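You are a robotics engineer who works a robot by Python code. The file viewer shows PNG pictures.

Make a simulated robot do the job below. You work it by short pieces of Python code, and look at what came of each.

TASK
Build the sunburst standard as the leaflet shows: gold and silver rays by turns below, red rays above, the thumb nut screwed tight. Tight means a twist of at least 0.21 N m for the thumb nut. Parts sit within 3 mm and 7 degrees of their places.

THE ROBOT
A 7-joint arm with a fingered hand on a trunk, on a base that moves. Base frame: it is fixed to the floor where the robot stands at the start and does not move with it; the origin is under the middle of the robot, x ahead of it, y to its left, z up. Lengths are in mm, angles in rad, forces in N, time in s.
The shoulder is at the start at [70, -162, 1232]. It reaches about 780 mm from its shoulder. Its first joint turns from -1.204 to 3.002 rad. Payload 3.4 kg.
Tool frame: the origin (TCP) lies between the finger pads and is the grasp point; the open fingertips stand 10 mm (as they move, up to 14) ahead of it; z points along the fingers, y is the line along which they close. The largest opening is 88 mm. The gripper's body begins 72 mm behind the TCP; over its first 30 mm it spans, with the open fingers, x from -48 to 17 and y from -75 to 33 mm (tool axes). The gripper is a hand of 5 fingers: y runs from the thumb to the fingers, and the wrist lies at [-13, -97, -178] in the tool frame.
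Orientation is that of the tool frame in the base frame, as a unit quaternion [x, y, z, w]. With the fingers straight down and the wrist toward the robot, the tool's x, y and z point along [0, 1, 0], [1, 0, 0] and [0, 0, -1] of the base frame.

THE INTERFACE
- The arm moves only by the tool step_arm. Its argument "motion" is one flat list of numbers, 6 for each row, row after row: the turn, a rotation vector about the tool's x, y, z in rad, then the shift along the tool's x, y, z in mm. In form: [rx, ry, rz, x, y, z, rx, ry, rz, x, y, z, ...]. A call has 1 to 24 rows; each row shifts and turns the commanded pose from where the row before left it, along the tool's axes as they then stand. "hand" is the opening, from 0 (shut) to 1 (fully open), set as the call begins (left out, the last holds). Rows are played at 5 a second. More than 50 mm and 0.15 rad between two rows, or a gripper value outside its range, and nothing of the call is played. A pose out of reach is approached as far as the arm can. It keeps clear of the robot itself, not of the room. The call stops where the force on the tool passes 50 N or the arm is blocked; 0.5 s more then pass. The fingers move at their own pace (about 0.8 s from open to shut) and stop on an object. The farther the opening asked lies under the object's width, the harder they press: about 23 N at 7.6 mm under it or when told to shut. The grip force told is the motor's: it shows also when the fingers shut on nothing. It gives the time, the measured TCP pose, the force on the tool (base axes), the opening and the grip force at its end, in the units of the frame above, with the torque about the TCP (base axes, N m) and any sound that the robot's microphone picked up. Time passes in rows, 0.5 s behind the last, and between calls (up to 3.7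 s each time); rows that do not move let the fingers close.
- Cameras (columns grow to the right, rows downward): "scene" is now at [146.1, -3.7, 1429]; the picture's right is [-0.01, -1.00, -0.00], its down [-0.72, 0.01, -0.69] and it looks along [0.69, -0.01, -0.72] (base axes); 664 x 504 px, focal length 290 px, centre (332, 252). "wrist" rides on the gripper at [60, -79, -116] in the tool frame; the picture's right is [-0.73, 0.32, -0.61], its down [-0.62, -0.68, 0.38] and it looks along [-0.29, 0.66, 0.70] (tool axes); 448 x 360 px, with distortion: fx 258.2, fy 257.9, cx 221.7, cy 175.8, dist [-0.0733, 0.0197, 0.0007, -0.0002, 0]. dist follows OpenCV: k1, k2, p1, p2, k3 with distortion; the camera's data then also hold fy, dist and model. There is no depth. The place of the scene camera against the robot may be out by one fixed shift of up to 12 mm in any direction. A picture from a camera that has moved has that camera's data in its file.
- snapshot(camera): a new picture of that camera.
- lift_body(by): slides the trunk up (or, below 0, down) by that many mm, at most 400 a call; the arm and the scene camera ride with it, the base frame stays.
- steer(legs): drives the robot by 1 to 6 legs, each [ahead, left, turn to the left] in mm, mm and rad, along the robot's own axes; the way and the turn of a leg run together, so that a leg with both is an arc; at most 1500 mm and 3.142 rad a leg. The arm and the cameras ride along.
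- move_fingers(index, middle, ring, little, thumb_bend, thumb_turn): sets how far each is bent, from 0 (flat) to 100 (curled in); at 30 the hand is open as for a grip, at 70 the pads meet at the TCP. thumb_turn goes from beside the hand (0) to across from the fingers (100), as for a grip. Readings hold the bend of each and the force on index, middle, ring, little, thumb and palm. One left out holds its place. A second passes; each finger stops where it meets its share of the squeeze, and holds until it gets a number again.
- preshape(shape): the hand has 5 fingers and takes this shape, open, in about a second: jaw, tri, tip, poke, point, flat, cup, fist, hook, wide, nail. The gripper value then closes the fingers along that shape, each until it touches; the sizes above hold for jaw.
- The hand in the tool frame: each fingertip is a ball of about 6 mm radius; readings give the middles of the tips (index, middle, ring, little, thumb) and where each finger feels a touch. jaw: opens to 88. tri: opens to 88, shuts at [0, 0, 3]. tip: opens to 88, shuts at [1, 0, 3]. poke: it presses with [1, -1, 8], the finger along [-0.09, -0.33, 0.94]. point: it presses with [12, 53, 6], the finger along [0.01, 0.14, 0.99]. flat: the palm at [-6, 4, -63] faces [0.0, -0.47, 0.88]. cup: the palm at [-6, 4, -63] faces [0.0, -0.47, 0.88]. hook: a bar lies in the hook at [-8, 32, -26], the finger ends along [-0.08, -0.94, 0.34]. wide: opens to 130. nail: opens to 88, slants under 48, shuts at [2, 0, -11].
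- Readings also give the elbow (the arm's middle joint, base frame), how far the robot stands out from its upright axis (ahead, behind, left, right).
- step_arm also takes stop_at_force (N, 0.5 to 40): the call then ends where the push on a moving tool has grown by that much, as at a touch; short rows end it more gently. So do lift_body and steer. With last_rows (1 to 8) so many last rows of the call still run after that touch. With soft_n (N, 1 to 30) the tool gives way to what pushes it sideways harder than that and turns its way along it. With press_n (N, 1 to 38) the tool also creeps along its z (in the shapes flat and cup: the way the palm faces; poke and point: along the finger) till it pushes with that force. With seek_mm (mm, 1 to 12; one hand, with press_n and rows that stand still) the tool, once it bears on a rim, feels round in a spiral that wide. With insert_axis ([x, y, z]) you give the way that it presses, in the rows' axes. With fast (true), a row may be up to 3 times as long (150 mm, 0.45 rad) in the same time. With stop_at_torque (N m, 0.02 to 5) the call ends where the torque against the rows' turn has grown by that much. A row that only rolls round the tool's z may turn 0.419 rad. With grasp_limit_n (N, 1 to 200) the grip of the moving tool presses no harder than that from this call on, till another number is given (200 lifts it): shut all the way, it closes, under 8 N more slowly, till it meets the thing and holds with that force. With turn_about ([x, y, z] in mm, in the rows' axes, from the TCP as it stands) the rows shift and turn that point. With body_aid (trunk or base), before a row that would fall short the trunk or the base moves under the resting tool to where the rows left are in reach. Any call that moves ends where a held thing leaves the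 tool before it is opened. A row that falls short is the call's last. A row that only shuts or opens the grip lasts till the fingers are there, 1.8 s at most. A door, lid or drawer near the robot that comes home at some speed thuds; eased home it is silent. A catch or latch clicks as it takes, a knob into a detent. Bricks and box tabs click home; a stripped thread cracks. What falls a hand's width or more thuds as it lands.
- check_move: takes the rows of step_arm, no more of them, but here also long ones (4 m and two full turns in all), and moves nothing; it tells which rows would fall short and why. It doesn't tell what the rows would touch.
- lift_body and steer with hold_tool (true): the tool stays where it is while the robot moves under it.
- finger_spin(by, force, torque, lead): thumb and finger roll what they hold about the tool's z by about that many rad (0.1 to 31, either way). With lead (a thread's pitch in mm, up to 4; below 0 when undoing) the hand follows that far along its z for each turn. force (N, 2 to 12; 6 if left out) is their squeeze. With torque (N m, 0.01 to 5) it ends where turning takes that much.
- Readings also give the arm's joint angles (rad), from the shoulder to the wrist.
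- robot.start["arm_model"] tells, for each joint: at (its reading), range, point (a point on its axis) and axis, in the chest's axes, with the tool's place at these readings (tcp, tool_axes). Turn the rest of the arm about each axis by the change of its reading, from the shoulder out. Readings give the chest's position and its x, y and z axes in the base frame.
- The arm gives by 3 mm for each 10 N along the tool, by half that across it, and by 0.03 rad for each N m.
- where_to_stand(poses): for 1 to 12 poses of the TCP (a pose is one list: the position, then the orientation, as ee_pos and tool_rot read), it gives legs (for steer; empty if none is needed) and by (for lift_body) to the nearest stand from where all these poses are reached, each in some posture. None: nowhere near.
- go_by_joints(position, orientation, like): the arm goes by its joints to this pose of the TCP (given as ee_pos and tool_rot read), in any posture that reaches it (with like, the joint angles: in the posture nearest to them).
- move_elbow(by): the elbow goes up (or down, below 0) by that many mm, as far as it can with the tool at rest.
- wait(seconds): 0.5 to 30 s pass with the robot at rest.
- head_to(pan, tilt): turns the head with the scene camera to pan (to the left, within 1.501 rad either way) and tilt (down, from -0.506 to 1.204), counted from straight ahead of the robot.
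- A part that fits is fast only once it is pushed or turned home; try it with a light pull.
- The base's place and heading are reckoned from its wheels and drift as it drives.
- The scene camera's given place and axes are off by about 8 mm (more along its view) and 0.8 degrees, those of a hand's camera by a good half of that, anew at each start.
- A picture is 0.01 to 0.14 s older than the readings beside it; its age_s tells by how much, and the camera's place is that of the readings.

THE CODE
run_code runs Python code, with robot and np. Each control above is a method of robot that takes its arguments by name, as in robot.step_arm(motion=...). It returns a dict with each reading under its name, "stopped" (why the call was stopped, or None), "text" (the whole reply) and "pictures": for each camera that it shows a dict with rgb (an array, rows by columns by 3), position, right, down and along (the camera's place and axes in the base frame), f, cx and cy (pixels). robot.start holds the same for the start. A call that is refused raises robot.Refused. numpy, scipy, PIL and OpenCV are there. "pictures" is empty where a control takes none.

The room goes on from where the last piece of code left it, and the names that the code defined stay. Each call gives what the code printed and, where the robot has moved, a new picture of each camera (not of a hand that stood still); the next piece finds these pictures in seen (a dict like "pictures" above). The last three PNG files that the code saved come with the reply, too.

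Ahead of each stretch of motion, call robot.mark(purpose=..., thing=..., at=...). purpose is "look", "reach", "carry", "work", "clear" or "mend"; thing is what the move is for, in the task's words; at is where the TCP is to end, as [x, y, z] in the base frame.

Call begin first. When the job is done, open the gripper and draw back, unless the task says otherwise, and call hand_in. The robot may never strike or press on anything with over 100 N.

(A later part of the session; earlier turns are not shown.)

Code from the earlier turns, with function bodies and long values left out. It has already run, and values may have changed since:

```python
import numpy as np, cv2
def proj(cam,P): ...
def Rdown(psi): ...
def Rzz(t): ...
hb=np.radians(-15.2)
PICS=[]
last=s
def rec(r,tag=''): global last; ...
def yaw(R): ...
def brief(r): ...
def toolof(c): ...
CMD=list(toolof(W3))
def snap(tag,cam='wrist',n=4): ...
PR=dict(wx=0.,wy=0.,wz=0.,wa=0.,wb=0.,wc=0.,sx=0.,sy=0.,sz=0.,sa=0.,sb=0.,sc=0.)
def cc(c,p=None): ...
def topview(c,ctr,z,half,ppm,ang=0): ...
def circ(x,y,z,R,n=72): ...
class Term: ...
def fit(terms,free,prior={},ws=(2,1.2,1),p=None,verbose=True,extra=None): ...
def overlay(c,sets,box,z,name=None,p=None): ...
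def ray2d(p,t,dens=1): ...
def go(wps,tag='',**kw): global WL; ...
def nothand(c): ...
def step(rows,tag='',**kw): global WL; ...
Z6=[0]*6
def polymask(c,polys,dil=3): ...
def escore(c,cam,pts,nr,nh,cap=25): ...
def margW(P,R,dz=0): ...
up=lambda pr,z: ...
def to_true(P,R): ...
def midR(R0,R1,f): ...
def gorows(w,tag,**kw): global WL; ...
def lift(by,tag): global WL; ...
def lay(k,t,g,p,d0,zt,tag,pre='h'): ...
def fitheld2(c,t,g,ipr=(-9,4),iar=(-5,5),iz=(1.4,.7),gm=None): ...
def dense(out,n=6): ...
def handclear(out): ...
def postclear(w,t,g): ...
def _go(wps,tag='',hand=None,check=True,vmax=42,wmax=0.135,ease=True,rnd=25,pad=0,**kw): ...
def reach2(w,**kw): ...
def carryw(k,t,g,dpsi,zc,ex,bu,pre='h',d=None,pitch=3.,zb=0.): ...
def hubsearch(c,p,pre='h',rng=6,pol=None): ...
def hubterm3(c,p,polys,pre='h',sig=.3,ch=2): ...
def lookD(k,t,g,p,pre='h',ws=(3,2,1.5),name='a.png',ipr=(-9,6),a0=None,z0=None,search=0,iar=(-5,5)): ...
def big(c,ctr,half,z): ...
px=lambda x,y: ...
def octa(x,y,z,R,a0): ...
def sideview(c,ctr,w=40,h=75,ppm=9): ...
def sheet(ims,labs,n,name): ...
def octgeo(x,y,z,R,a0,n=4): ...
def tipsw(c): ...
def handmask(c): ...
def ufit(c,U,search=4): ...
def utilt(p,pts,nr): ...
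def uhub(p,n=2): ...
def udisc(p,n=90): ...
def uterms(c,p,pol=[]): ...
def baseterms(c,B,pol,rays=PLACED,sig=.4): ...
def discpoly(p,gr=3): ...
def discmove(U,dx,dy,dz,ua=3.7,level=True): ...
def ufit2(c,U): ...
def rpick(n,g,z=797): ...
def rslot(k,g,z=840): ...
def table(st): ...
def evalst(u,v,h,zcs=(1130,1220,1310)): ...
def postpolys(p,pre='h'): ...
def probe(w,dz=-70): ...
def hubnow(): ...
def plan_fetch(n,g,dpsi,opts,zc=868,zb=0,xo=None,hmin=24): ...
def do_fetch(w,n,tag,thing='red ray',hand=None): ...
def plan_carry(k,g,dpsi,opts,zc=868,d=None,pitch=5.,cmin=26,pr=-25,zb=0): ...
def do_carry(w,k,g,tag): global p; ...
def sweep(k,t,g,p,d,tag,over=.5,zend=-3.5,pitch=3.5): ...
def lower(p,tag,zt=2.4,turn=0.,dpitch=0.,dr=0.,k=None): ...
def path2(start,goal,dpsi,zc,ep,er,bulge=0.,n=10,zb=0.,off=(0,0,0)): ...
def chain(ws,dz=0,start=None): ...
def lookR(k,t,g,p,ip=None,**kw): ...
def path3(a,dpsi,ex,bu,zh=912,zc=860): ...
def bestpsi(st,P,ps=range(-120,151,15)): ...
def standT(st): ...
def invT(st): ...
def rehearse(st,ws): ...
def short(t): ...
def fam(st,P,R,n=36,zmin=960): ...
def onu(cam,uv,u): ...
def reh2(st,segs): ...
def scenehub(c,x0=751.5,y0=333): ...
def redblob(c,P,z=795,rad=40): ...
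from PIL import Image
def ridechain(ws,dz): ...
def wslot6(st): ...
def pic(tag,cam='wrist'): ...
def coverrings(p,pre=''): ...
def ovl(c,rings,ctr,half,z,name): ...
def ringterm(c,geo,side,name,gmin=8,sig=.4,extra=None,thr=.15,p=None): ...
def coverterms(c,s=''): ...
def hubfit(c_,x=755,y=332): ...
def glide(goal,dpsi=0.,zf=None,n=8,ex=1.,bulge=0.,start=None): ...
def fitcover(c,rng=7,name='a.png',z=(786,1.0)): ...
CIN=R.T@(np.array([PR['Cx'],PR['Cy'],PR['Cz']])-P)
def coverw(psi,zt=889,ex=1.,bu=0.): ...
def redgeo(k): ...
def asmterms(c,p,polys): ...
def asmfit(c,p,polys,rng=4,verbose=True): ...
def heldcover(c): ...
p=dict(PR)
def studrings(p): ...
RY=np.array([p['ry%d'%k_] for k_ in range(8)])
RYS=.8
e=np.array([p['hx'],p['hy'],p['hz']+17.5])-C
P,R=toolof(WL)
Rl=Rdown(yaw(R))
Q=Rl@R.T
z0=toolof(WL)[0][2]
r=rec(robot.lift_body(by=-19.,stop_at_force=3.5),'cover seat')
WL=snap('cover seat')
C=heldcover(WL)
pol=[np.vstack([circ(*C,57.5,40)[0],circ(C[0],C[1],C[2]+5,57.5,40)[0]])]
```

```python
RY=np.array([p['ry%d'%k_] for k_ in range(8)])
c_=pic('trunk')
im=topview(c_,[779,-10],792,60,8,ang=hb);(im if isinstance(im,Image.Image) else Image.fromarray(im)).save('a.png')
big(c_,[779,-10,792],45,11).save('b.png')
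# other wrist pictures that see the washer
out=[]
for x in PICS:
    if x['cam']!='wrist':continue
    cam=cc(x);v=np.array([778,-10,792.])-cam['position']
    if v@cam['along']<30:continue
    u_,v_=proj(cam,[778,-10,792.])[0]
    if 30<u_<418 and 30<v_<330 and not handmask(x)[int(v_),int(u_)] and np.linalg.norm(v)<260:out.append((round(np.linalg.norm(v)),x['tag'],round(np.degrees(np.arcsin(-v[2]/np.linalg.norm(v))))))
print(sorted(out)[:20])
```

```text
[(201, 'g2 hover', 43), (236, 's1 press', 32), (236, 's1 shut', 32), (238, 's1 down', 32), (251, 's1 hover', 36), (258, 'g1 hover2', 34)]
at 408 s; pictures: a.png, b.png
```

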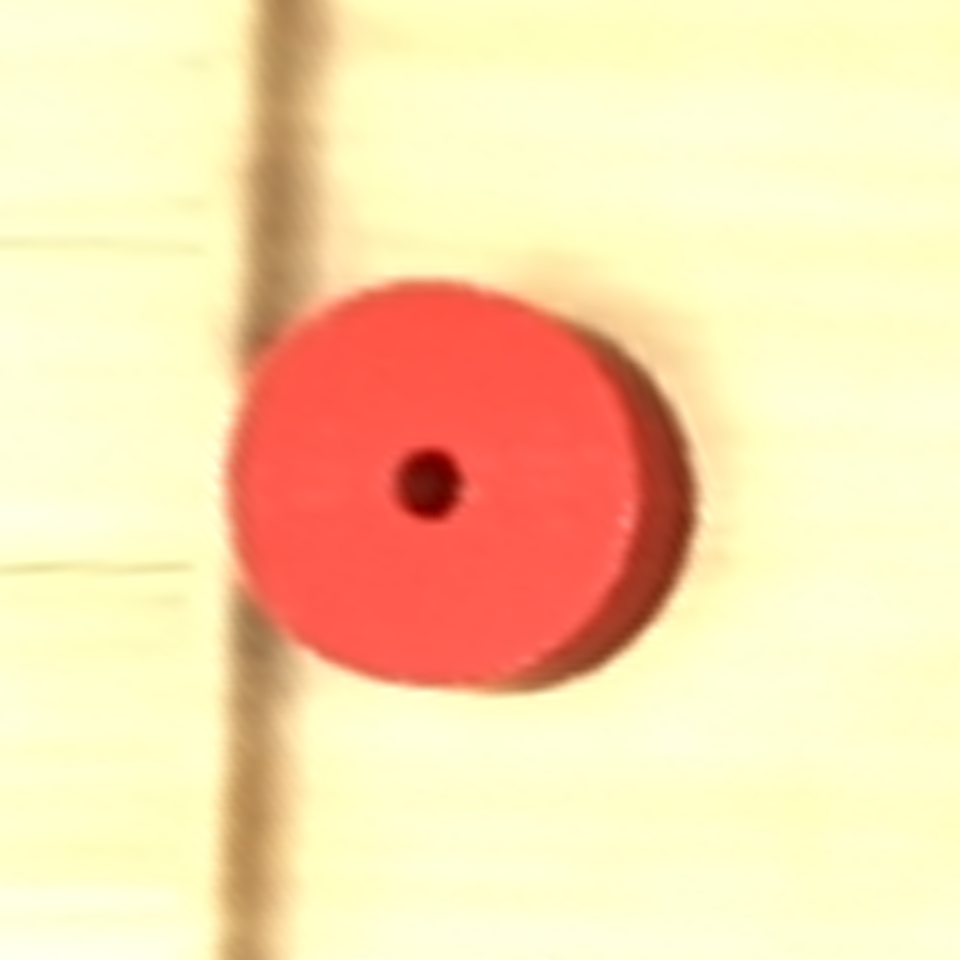

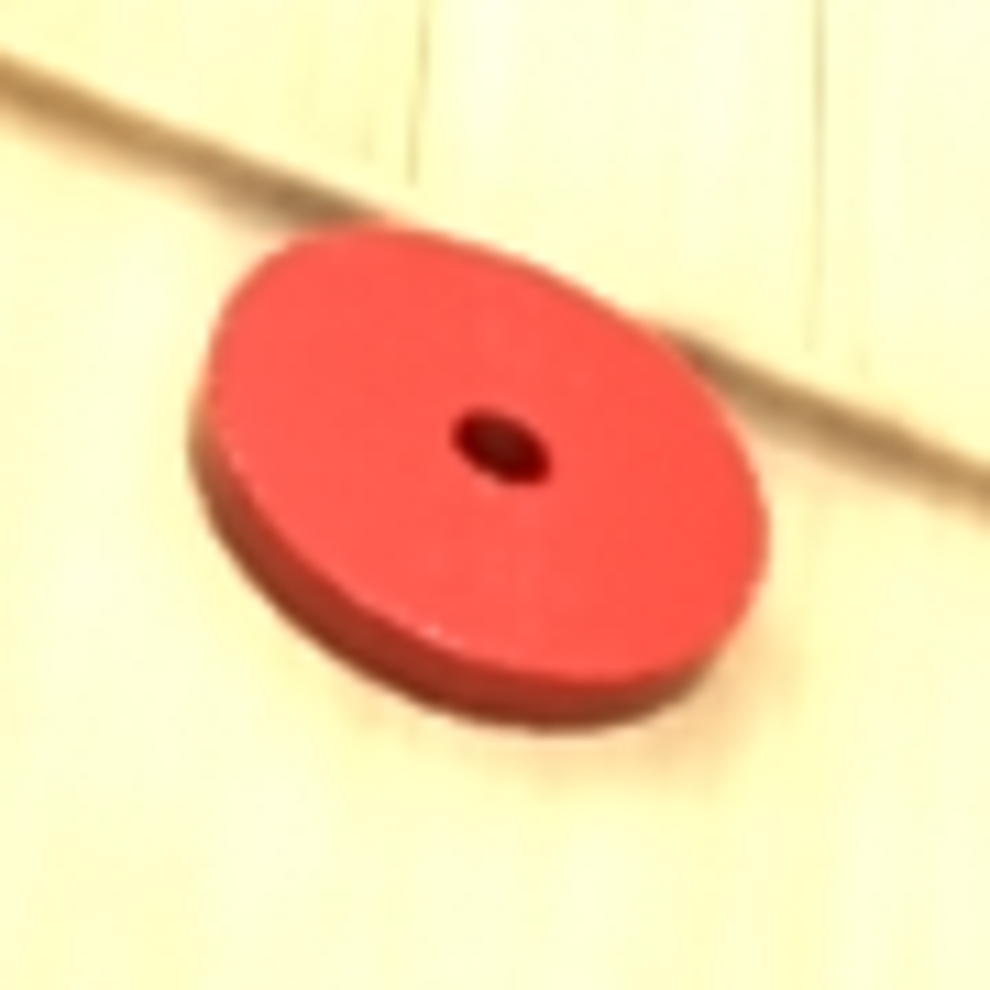

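```python
PR.update(Wx=780.,Wy=-6.,Wz=794.2,WR=25.4,Wth=8.3,Wb=4.3)
def washterms(c):
    G=lambda dz,R,n:(lambda p:circ(p['Wx'],p['Wy'],p['Wz']-(p['Wth'] if dz else 0),p[R],n))
    return ringterm(c,G(0,'WR',70),-1,'top',thr=0)+ringterm(c,G(0,'WR',70),1,'topn',thr=.3,sig=.6)+ringterm(c,G(1,'WR',70),1,'bot',thr=.2)+ringterm(c,G(0,'Wb',20),0,'hole')
def washrings(p):return [(circ(p['Wx'],p['Wy'],p['Wz'],p['WR'],70)[0],(0,0,255)),(circ(p['Wx'],p['Wy'],p['Wz']-p['Wth'],p['WR'],70)[0],(0,255,255)),(circ(p['Wx'],p['Wy'],p['Wz'],p['Wb'],16)[0],(0,255,255))]
def fitwash(c,rng=7,name='a.png',free=(),z=(794.2,1.),half=70,zoom=7):
    cam=cc(c);nh=nothand(c);best=(-1,);x0,y0,z0=PR['Wx'],PR['Wy'],PR['Wz']
    a1=circ(0,0,0,PR['WR'],70);near_=((cam['position']-a1[0]-[x0,y0,z0])*a1[1]).sum(1)>0;a2=circ(0,0,0,PR['Wb'],20)
    pts=np.vstack([a1[0]-np.outer(near_,[0,0,PR['Wth']]),a2[0]]);nr=np.vstack([a1[1],a2[1]])
    for dx in np.arange(-rng,rng+.1,.8):
        for dy in np.arange(-rng,rng+.1,.8):
            sc=escore(c,cam,pts+[x0+dx,y0+dy,z0],nr,nh)
            if sc>best[0]:best=(sc,x0+dx,y0+dy)
    PR.update(Wx=best[1],Wy=best[2]);fit(washterms(c),['Wx','Wy','Wz']+list(free),{'Wz':z},ws=(2.5,1.6,1.2))
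    P,R=toolof(c);X=np.array([PR['Wx'],PR['Wy'],PR['Wz']]);print('washer top in tool',R.T@(X-P))
    if name:ovl(c,washrings(PR),X,half,zoom,name)
    return X
fitwash(c_,free=('WR','Wth','Wb'),z=(794.2,.7),half=45,zoom=11)
for dz in (0,40,80,120):
    print(dz,[(ps,round(float(margW(np.array([PR['Wx'],PR['Wy'],796.]),Rdown(np.radians(ps)),dz)),2)) for ps in (-17,-10,-3,5)],[(ps,round(float(margW(np.array([755.,332,z_]),Rdown(np.radians(ps)),dz)),2)) for ps in (55,) for z_ in (856,890)],[(ps,round(float(margW(np.array([787.,-373,797]),Rdown(np.radians(ps)),dz)),2)) for ps in (-17,15,30)])
```

```text
Wx=779.00(0.36) Wy=-5.95(0.66) Wz=794.19(0.70) WR=25.38(0.12) Wth=8.36(0.24) Wb=4.17(0.11)
   top trunk n34 0.28 | topn trunk n22 0.40 | bot trunk n26 0.17 | hole trunk n20 0.16
washer top in tool [134.25 124.87  89.62]
0 [(-17, 0.17), (-10, 0.23), (-3, 0.28), (5, 0.35)] [(55, 0.68), (55, 0.67)] [(-17, 0.74), (15, 0.76), (30, 0.8)]
40 [(-17, 0.21), (-10, 0.28), (-3, 0.32), (5, 0.39)] [(55, 0.74), (55, 0.69)] [(-17, 0.73), (15, 0.88), (30, 0.89)]
80 [(-17, 0.26), (-10, 0.33), (-3, 0.37), (5, 0.46)] [(55, 0.55), (55, 0.74)] [(-17, 0.37), (15, 0.68), (30, 0.74)]
120 [(-17, 0.33), (-10, 0.39), (-3, 0.43), (5, 0.52)] [(55, 0.28), (55, 0.51)] [(-17, 0.69), (15, 0.73), (30, 0.4)]
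at 408 s; pictures: a.png
```

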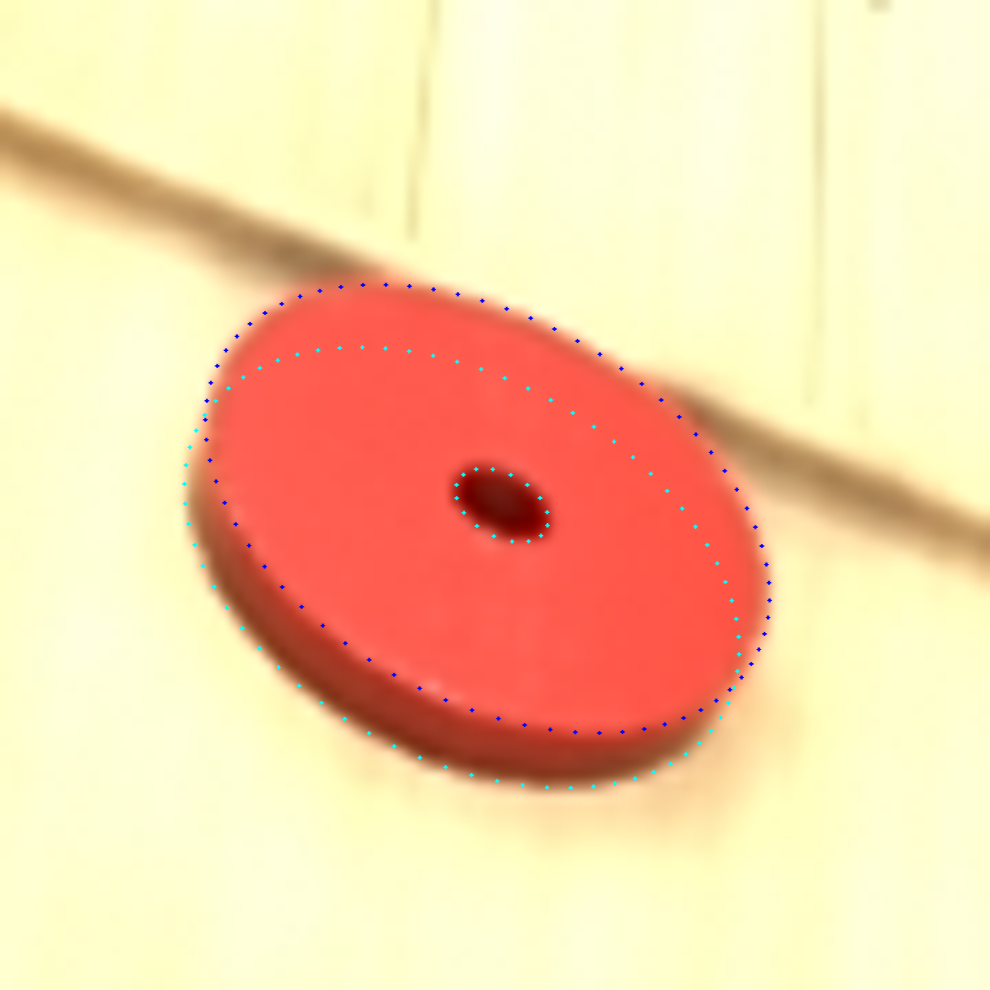

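```python
robot.mark(purpose='clear',thing='gold cover',at=[float(x) for x in CMD[0]+[0,0,45]])
r=gorows([(CMD[0],CMD[1]),(CMD[0]+[0,0,.7],CMD[1]),(CMD[0]+[0,0,4],CMD[1])],'cover open',hand=63/88);print(r.get('touch'))
if not any(r.get('touch') or []):
    r=lift(41,'cover clear')
    PR.update(Cx=p['hx'],Cy=p['hy'],Cz=831.3);fitcover(WL,rng=3,z=(831.3,2.),name=None);C=np.array([PR['Cx'],PR['Cy'],PR['Cz']])
    pol=[np.vstack([circ(*C,57.5,40)[0],circ(C[0],C[1],C[2]+5,57.5,40)[0]])]
    asmfit(WL,p,pol,rng=2);print('cover - axis',C-[p['hx'],p['hy'],p['hz']])
    overlay(WL,coverrings(PR)+studrings(p),(0,90,300,360),4,'a.png')
```

```text
t 410.0 stop None pos [756.6, 334.0, 849.9] psi_b 70.3 F [-0.7, 0.3, 0.0] M [-0.01, -0.02, 0.03] w 64.3 ff 0.1 fingers [0.1, 0.1, 0.0, 0.1, 0.0, 0.0] 
  q [1.445, 0.356, -1.819, 1.073, 1.178, -0.721, 0.714] chest z 1152.5 
  true [757.08 334.13 850.83] tips [5.9, 36.9, 4.3] [-0.1, -38.4, 2.5]
  err [ 0.05 -0.12 -0.82]
None
t 411.2 stop None pos [756.5, 334.8, 890.0] psi_b 70.3 F [-0.7, -0.4, -0.6] M [0.01, -0.01, -0.01] w 64.3 ff 0.2 fingers [0.1, 0.1, 0.0, 0.0, 0.0, 0.0] 
  q [1.443, 0.353, -1.822, 1.07, 1.18, -0.717, 0.714] chest z 1194.2 
  true [757.06 334.29 890.71] [757.04 334.25 892.65]
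Cx=755.35(0.08) Cy=333.08(0.05) Cz=832.76(0.14)
   top cover clear n53 0.15 | bot cover clear n2 1.04 | foot cover clear n8 0.32 | bore cover clear n40 0.21
cover in tool [ 0.93 -1.53 57.96]
hx=755.97(0.12) hy=332.24(0.11) hz=832.35(0.11) ha=4.20(0.14) ry0=0.00(0.80) ry1=-2.18(0.26) ry2=1.04(0.23) ry3=-0.59(0.23) ry4=-0.61(0.23) ry5=0.40(0.28) ry6=0.10(0.33) ry7=-1.88(0.27)
cover - axis [-0.62  0.84  0.4 ]
at 411 s; pictures: scene, wrist, a.png
```

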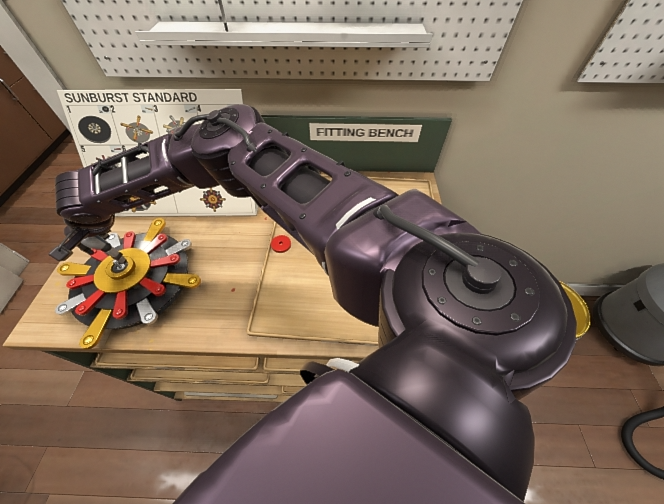

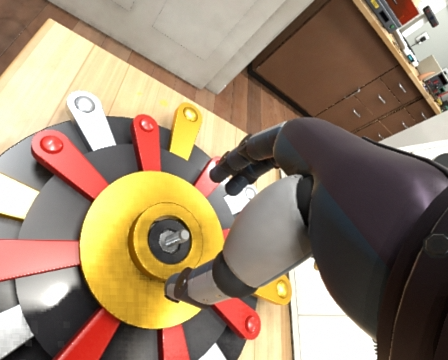

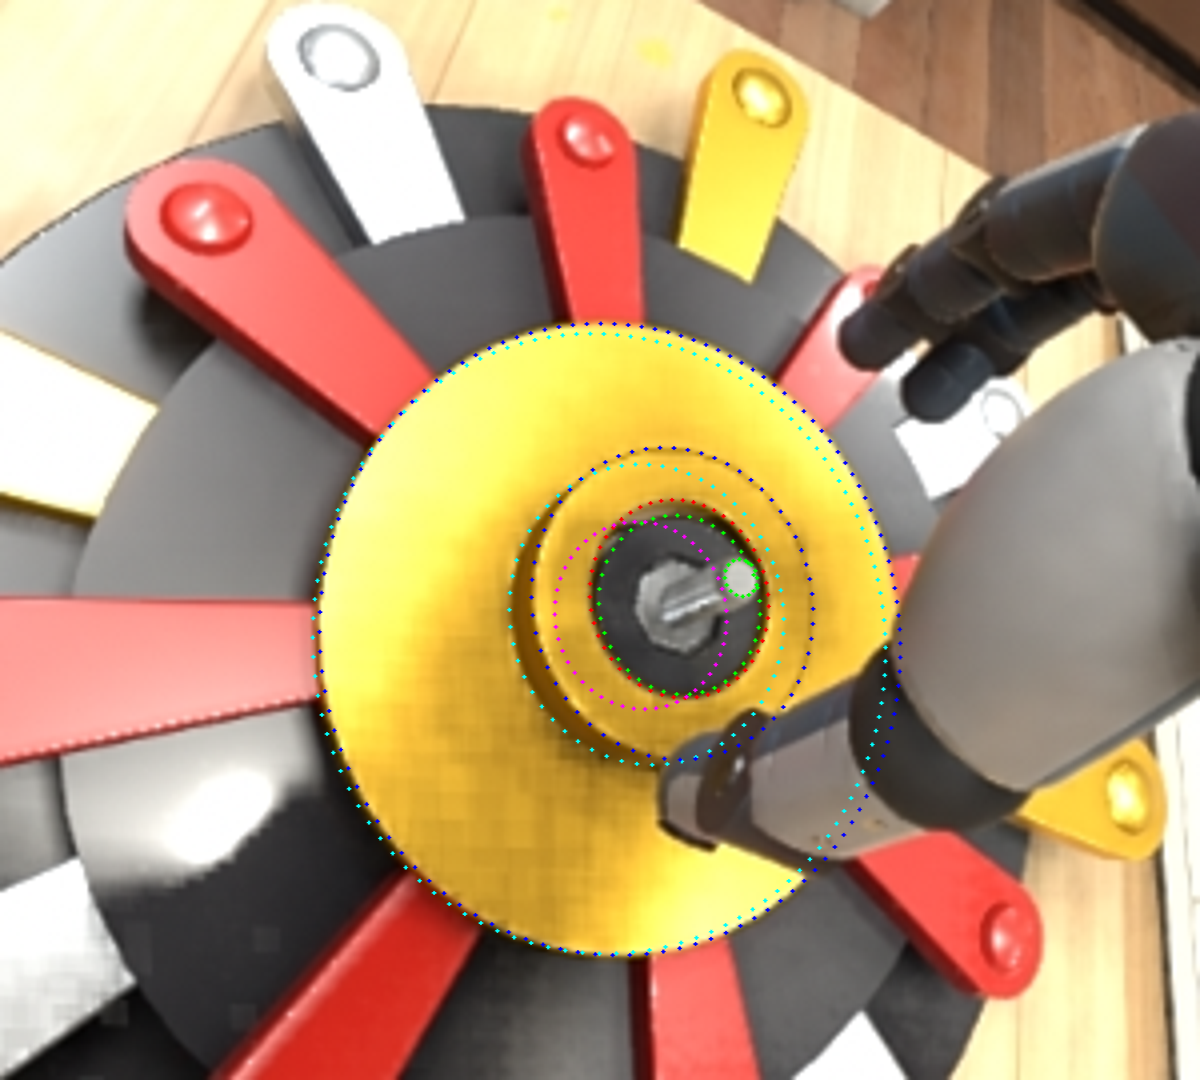

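```python
WS=WL;PS=dict(p);CMD[:]=toolof(WL)
goal=(np.array([779.,-6.,822.]),Rdown(np.radians(-5)))
w=glide(goal,-1.,zf=lambda f:np.interp(f,[0,.3,.6,.875,1],[891,887,868,838,822]))
t_=reach2(w+[up(goal,-29)]);print(t_,[round(float(margW(P,R,0)),2) for P,R in w])
if t_[1].startswith('every'):
    robot.mark(purpose='reach',thing='red washer',at=[779.,-6.,796.])
    r=go(w,'washer hover',vmax=48,wmax=.149)
    X=fitwash(WL,half=90,zoom=6)
    im=topview(WL,X,792,60,8,ang=hb);(im if isinstance(im,Image.Image) else Image.fromarray(im)).save('b.png')
```

```text
(10, 'every row is in reach') [0.63, 0.58, 0.51, 0.45, 0.39, 0.35, 0.29, 0.28]
t 414.0 stop None pos [778.7, -6.4, 822.7] psi_b 10.3 F [0.0, 0.0, 0.5] M [0.01, -0.02, -0.01] w 64.3 ff 0.1 fingers [0.1, 0.0, 0.0, 0.1, 0.1, 0.1] 
  q [1.243, 1.136, -1.864, 1.894, 0.522, -1.227, 1.96] chest z 1193.3 
  true [777.63  -5.42 824.37] err [-1.37  0.58  2.37] rot mrad [ 3.49 -1.7  -1.83] tips [5.9, 36.9, 4.3] [-0.1, -38.4, 2.5]
Wx=777.30(0.15) Wy=-8.78(0.10) Wz=793.53(0.28)
   top washer hover n27 0.14 | topn washer hover n14 0.16 | bot washer hover n17 0.17 | hole washer hover n20 0.81
washer top in tool [-3.48 -0.07 30.82]
at 414 s; pictures: scene, wrist, a.png, b.png
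```

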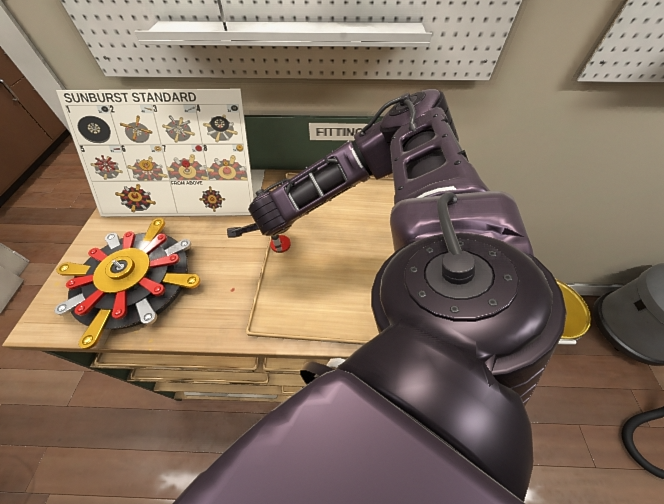

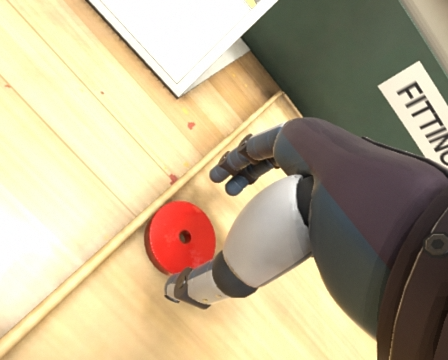

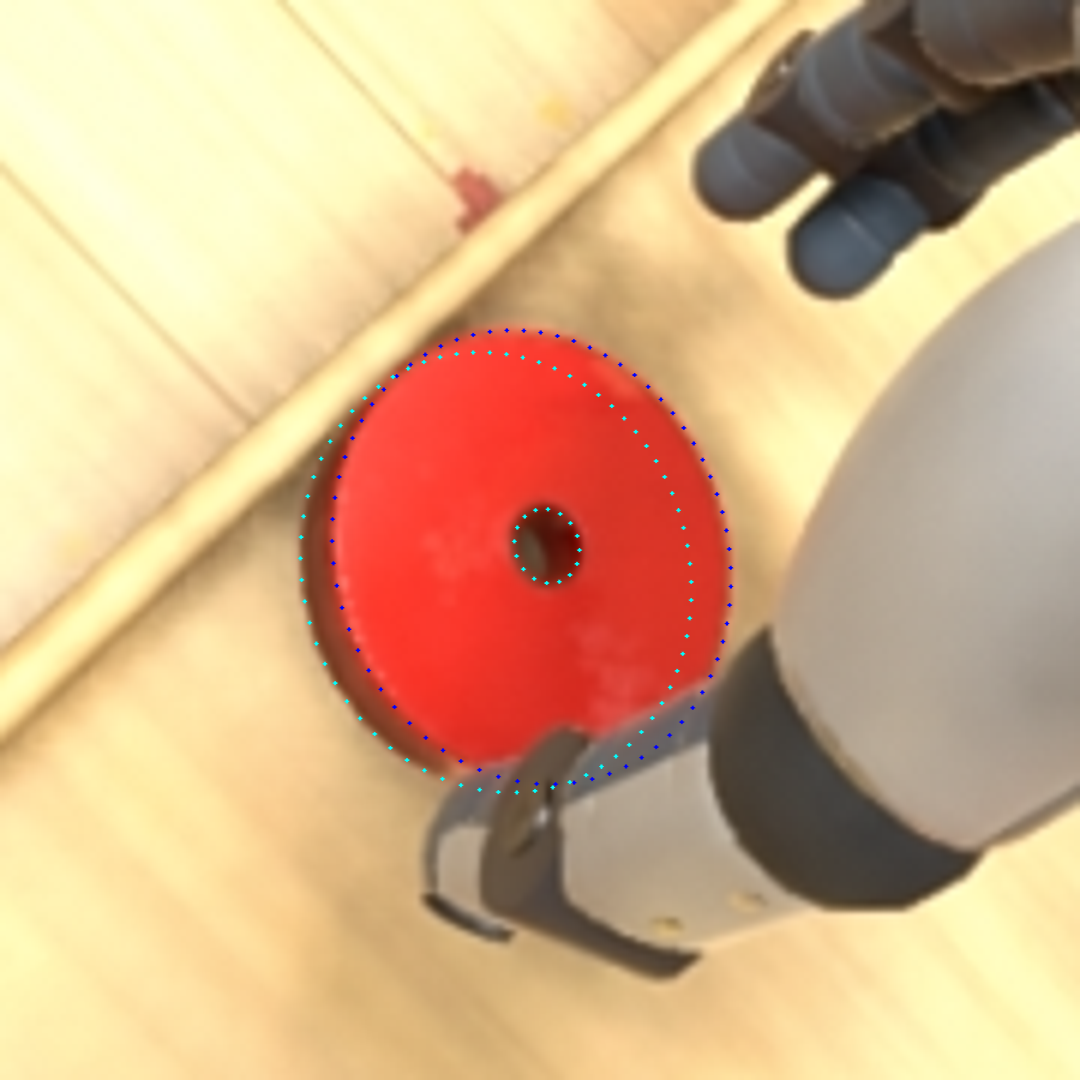

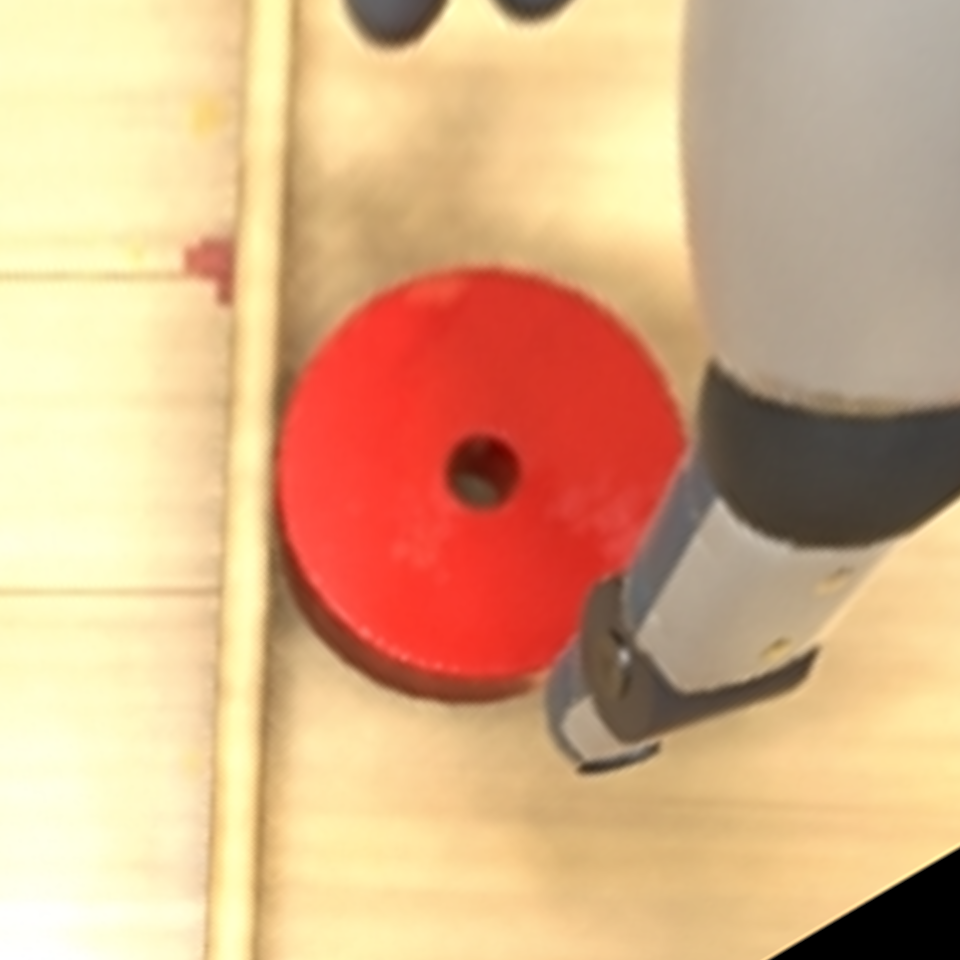

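```python
PR['Wb']=4.55
Rg=Rdown(np.radians(-5));Pg=np.array([PR['Wx'],PR['Wy'],796.4])-Rg@np.array([0.2,-1.,0])
c=to_true(Pg,Rg)
r=gorows([(CMD[0]+(c[0]-CMD[0])*np.array([fx,fx,fz]),midR(CMD[1],c[1],fx)) for fx,fz in ((.6,.35),(1,.72),(1,.92),(1,1))],'washer down')
print(r.get('touch'),last['fingertips']);X=fitwash(WL,rng=2.4,half=90,zoom=6)
```

```text
t 415.0 stop None pos [778.4, -9.6, 795.0] psi_b 10.2 F [-0.1, 0.9, 2.9] M [-0.05, -0.08, 0.0] w 64.3 ff 0.0 fingers [0.0, 2.4, 0.0, 0.0, 0.0, 0.0] 
  q [1.204, 1.094, -1.906, 1.82, 0.48, -1.173, 2.009] chest z 1193.7 
  true [779.04  -8.72 795.67] tips [5.9, 36.9, 4.3] [-0.1, -38.4, 2.5]
  err [-0.61  0.91  1.64]
[None, [-8.9, 38.7, 10.3], None, None, None] [[5.9, 36.9, 4.3], [-6.9, 37.4, 3.2], [-21.3, -5.1, -46.2], [-31.0, -6.4, -51.8], [-0.1, -38.4, 2.5]]
Wx=777.44(0.15) Wy=-9.07(0.09) Wz=792.77(0.25)
   top washer down n20 0.13 | topn washer down n15 0.15 | bot washer down n17 0.10 | hole washer down n20 0.23
washer top in tool [-0.47 -1.56  2.9 ]
at 415 s; pictures: scene, wrist, a.png
```

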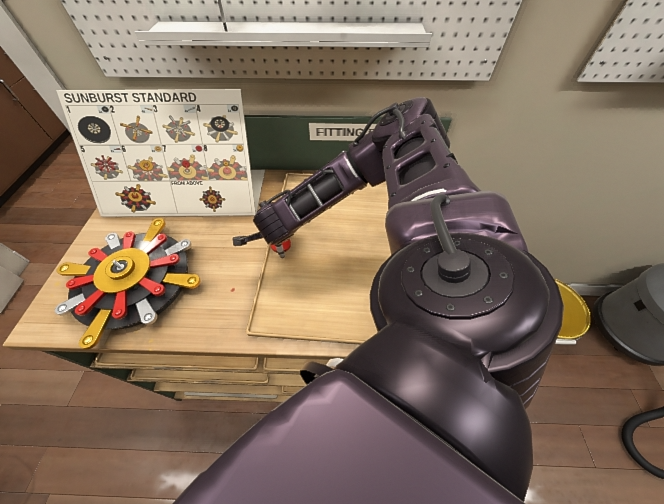

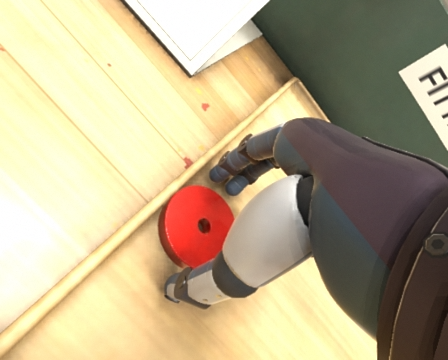

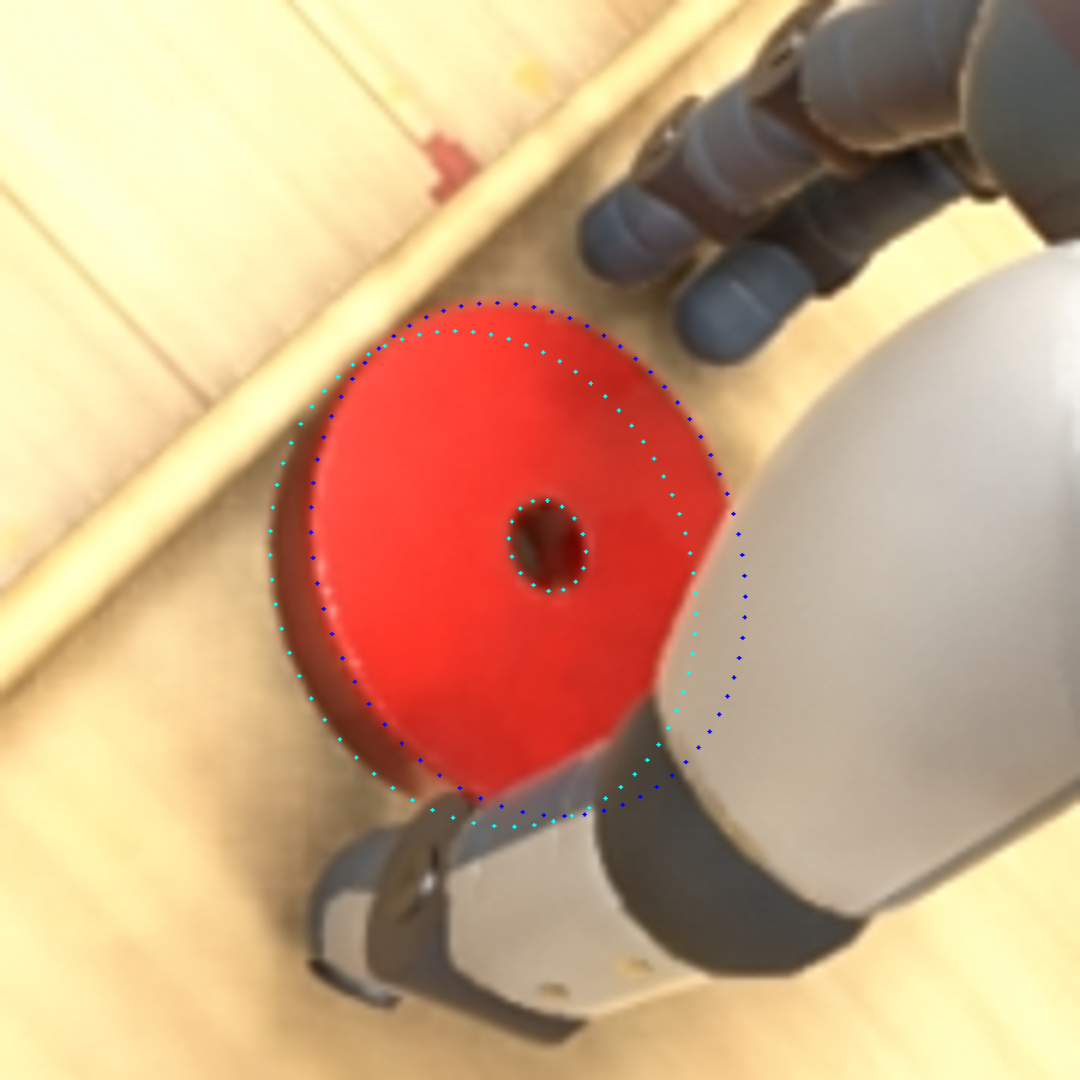

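```python
r=step([Z6]*4,'washer shut',hand=0.,grasp_limit_n=8,press_n=2.5);print(r.get('touch'),last['fingertips'],r['bend'])
CMD[:]=toolof(WL);X=fitwash(WL,rng=2.4,half=90,zoom=6)
P,R=toolof(WL);WIN=R.T@(X-P)
def washw(psi,zt=883,ex=1.,bu=0.):
    Rg=Rdown(np.radians(psi));goal=(np.array([755.8,332.2,zt])-Rg@(WIN*[1,1,0]),Rg)
    st=(CMD[0]+[0,0,26],CMD[1])
    return [(CMD[0]+[0,0,8],CMD[1]),st]+glide(goal,1.,zf=lambda f:np.interp(f,[0,.125,.55,.875,1],[822,840,882,890,zt]),start=st,ex=ex,bulge=bu)
for psi in (45,55,65):
    w=washw(psi);print(psi,reach2(w+[up(w[-1],-30)]),[round(float(margW(P,R,0)),2) for P,R in w])
```

```text
t 416.6 stop None pos [778.2, -10.0, 795.3] psi_b 10.1 F [1.6, -0.6, 1.5] M [0.02, -0.04, 0.02] w 44.4 ff 0.8 fingers [3.0, 0.0, 0.0, 0.0, 0.5, 0.0] 
  q [1.204, 1.096, -1.904, 1.822, 0.478, -1.175, 2.009] chest z 1193.6 
  true [778.8   -9.09 795.99] tips [6.9, 25.3, 4.8] [0.9, -31.9, 3.1]
[[11.5, 26.0, 9.4], None, None, None, [1.5, -27.0, 2.4]] [[6.9, 25.3, 4.8], [-6.9, 27.2, 3.5], [-21.3, -5.1, -46.2], [-31.0, -6.4, -51.8], [0.9, -31.9, 3.1]] [52.0, 51.0, 95.0, 96.0, 48.0, 100.0]
Wx=777.67(0.19) Wy=-9.16(0.13) Wz=793.09(0.35)
   top washer shut n8 0.26 | topn washer shut n13 0.14 | bot washer shut n14 0.13 | hole washer shut n20 0.19
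washer top in tool [-0.16 -1.12  2.89]
45 (10, 'every row is in reach') [0.29, 0.27, 0.29, 0.31, 0.34, 0.38, 0.45, 0.5, 0.56, 0.64]
55 (10, 'every row is in reach') [0.29, 0.27, 0.28, 0.35, 0.39, 0.44, 0.51, 0.58, 0.63, 0.7]
65 (11, 'every row is in reach') [0.29, 0.27, 0.29, 0.34, 0.4, 0.46, 0.55, 0.64, 0.72, 0.75]
at 417 s; pictures: scene, wrist, a.png
```

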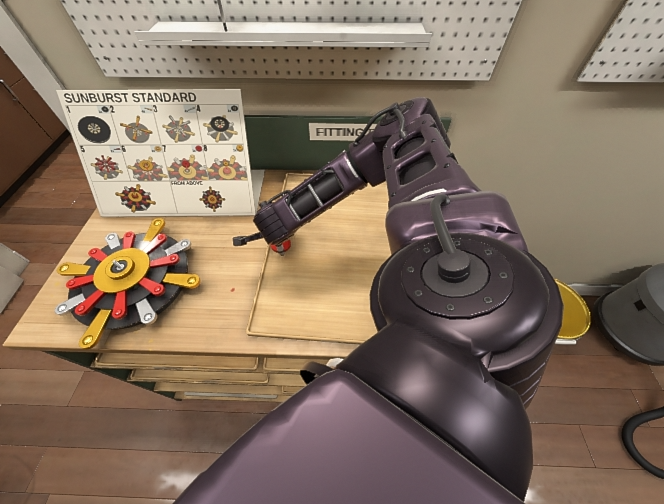

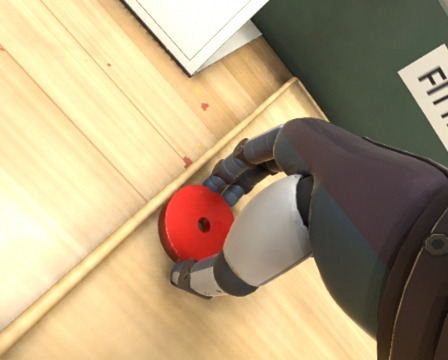

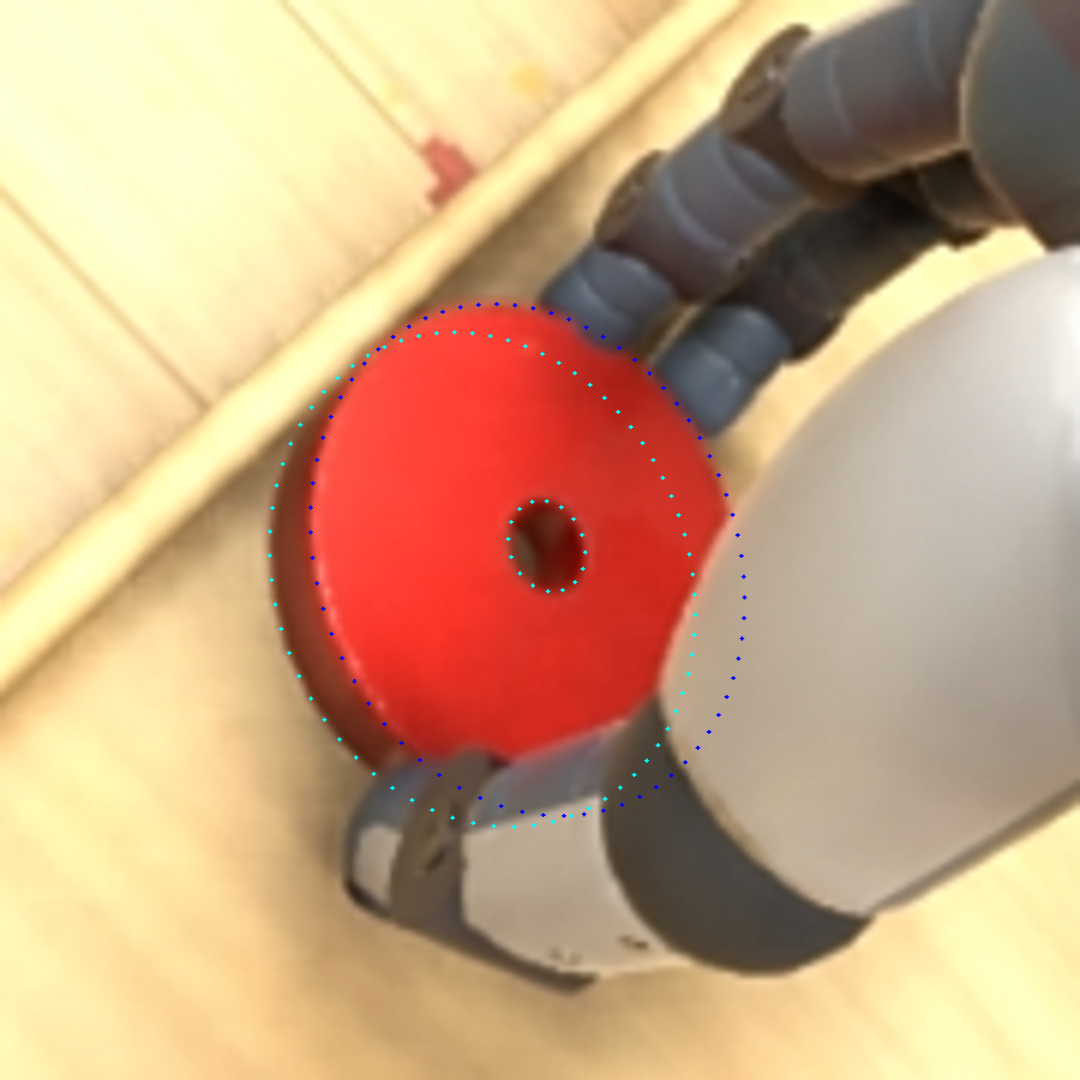

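```python
r=step([Z6]*3,'washer shut2',hand=0.,grasp_limit_n=9,press_n=2);print(r.get('touch'),last['fingertips'],r['bend'])
CMD[:]=toolof(WL);X=fitwash(WL,rng=2.4,half=90,zoom=6)
P,R=toolof(WL);WIN=R.T@(X-P)
```

```text
t 417.7 stop None pos [777.9, -10.0, 795.2] psi_b 10.2 F [0.0, -0.6, 2.7] M [0.0, -0.05, 0.0] w 39.9 ff 7.0 fingers [6.7, 3.5, 0.0, 0.0, 7.8, 0.0] 
  q [1.203, 1.096, -1.904, 1.824, 0.478, -1.173, 2.009] chest z 1193.7 
  true [776.54 -10.11 796.56] tips [8.3, 25.7, 3.9] [0.0, -29.2, 2.0]
[[8.0, 21.9, 6.4], [-4.7, 21.2, 3.1], None, None, [-0.7, -25.5, 1.3]] [[8.3, 25.7, 3.9], [-7.0, 25.9, 2.1], [-20.9, -5.9, -51.5], [-29.8, -5.2, -57.5], [0.0, -29.2, 2.0]] [53.0, 53.0, 99.0, 100.0, 52.0, 100.0]
Wx=775.81(0.20) Wy=-10.20(0.13) Wz=793.67(0.35)
   top washer shut2 n7 0.24 | topn washer shut2 n13 0.38 | bot washer shut2 n14 0.20 | hole washer shut2 n20 0.12
washer top in tool [-0.16 -0.74  2.88]
at 418 s; pictures: scene, wrist, a.png
```

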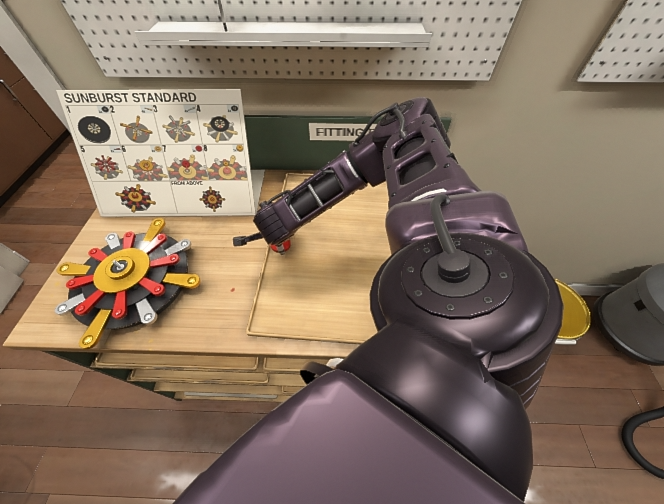

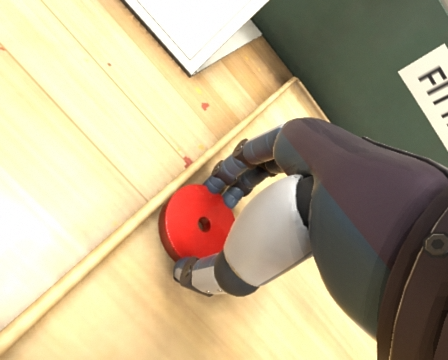

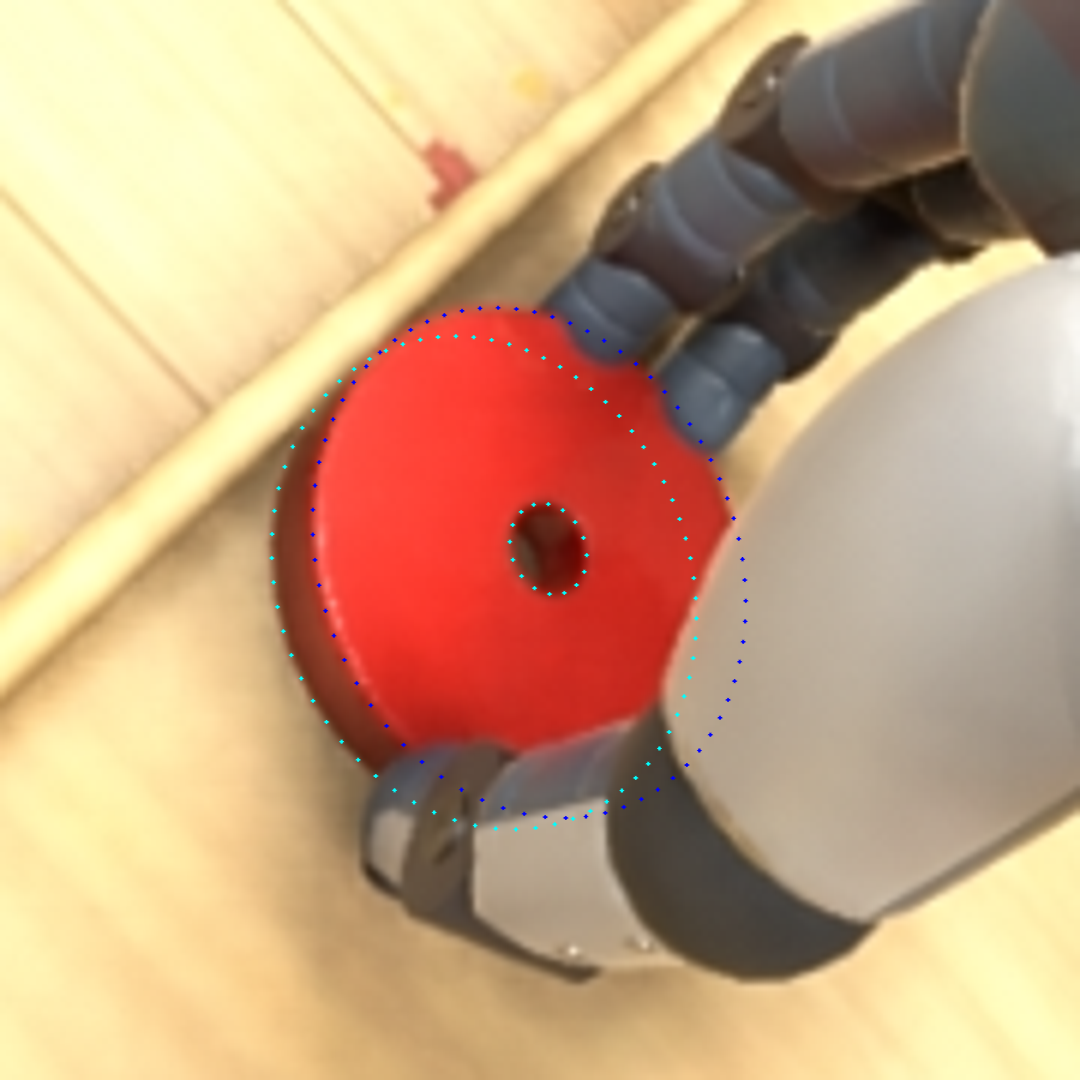

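```python
robot.mark(purpose='carry',thing='red washer',at=[755.8,332.2,857.])
P,R=toolof(WL);fitwash(WL,rng=1.6,free=('WR','Wb'),z=(P[2]-1.8,.15),name=None);WIN=R.T@(np.array([PR['Wx'],PR['Wy'],PR['Wz']])-P)
r=gorows([(CMD[0]+[0,-.3*min(1,z/8),z],CMD[1]) for z in (4,11,19,27)],'washer up');print(r.get('touch'),last['fingertips'])
P,R=toolof(WL);X=P+R@WIN;PR.update(Wx=X[0],Wy=X[1],Wz=X[2]);X=fitwash(WL,rng=1.6,z=(X[2],1.),half=90,zoom=6)
```

```text
Wx=775.15(0.11) Wy=-9.65(0.11) Wz=794.76(0.15) WR=25.11(0.09) Wb=4.46(0.06)
   top washer shut2 n7 0.26 | topn washer shut2 n13 0.31 | bot washer shut2 n14 0.19 | hole washer shut2 n20 0.11
washer top in tool [ 0.34 -1.44  1.79]
t 419.1 stop None pos [776.5, -9.9, 823.4] psi_b 10.2 F [0.0, 0.1, -0.6] M [0.01, 0.03, -0.01] w 39.4 ff 6.1 fingers [4.6, 3.3, 0.0, 0.0, 7.5, 0.0] 
  q [1.251, 1.141, -1.876, 1.897, 0.525, -1.227, 1.957] chest z 1193.6 
  true [776.61  -9.4  823.48] tips [7.0, 25.4, 4.1] [-0.3, -29.2, 2.2]
  err [ 0.07  1.01 -0.08]
[[6.8, 20.5, 4.2], [-5.3, 21.1, 2.6], None, None, [0.6, -25.0, 3.2]] [[7.0, 25.4, 4.1], [-6.9, 24.0, 2.5], [-21.1, -4.4, -55.5], [-30.8, -3.5, -59.3], [-0.3, -29.2, 2.2]]
Wx=775.53(0.21) Wy=-8.83(0.14) Wz=820.78(0.37)
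   top washer up n7 0.20 | topn washer up n12 0.39 | bot washer up n15 0.69 | hole washer up n18 0.14
washer top in tool [ 0.48 -1.12  2.69]
at 419 s; pictures: scene, wrist, a.png
```

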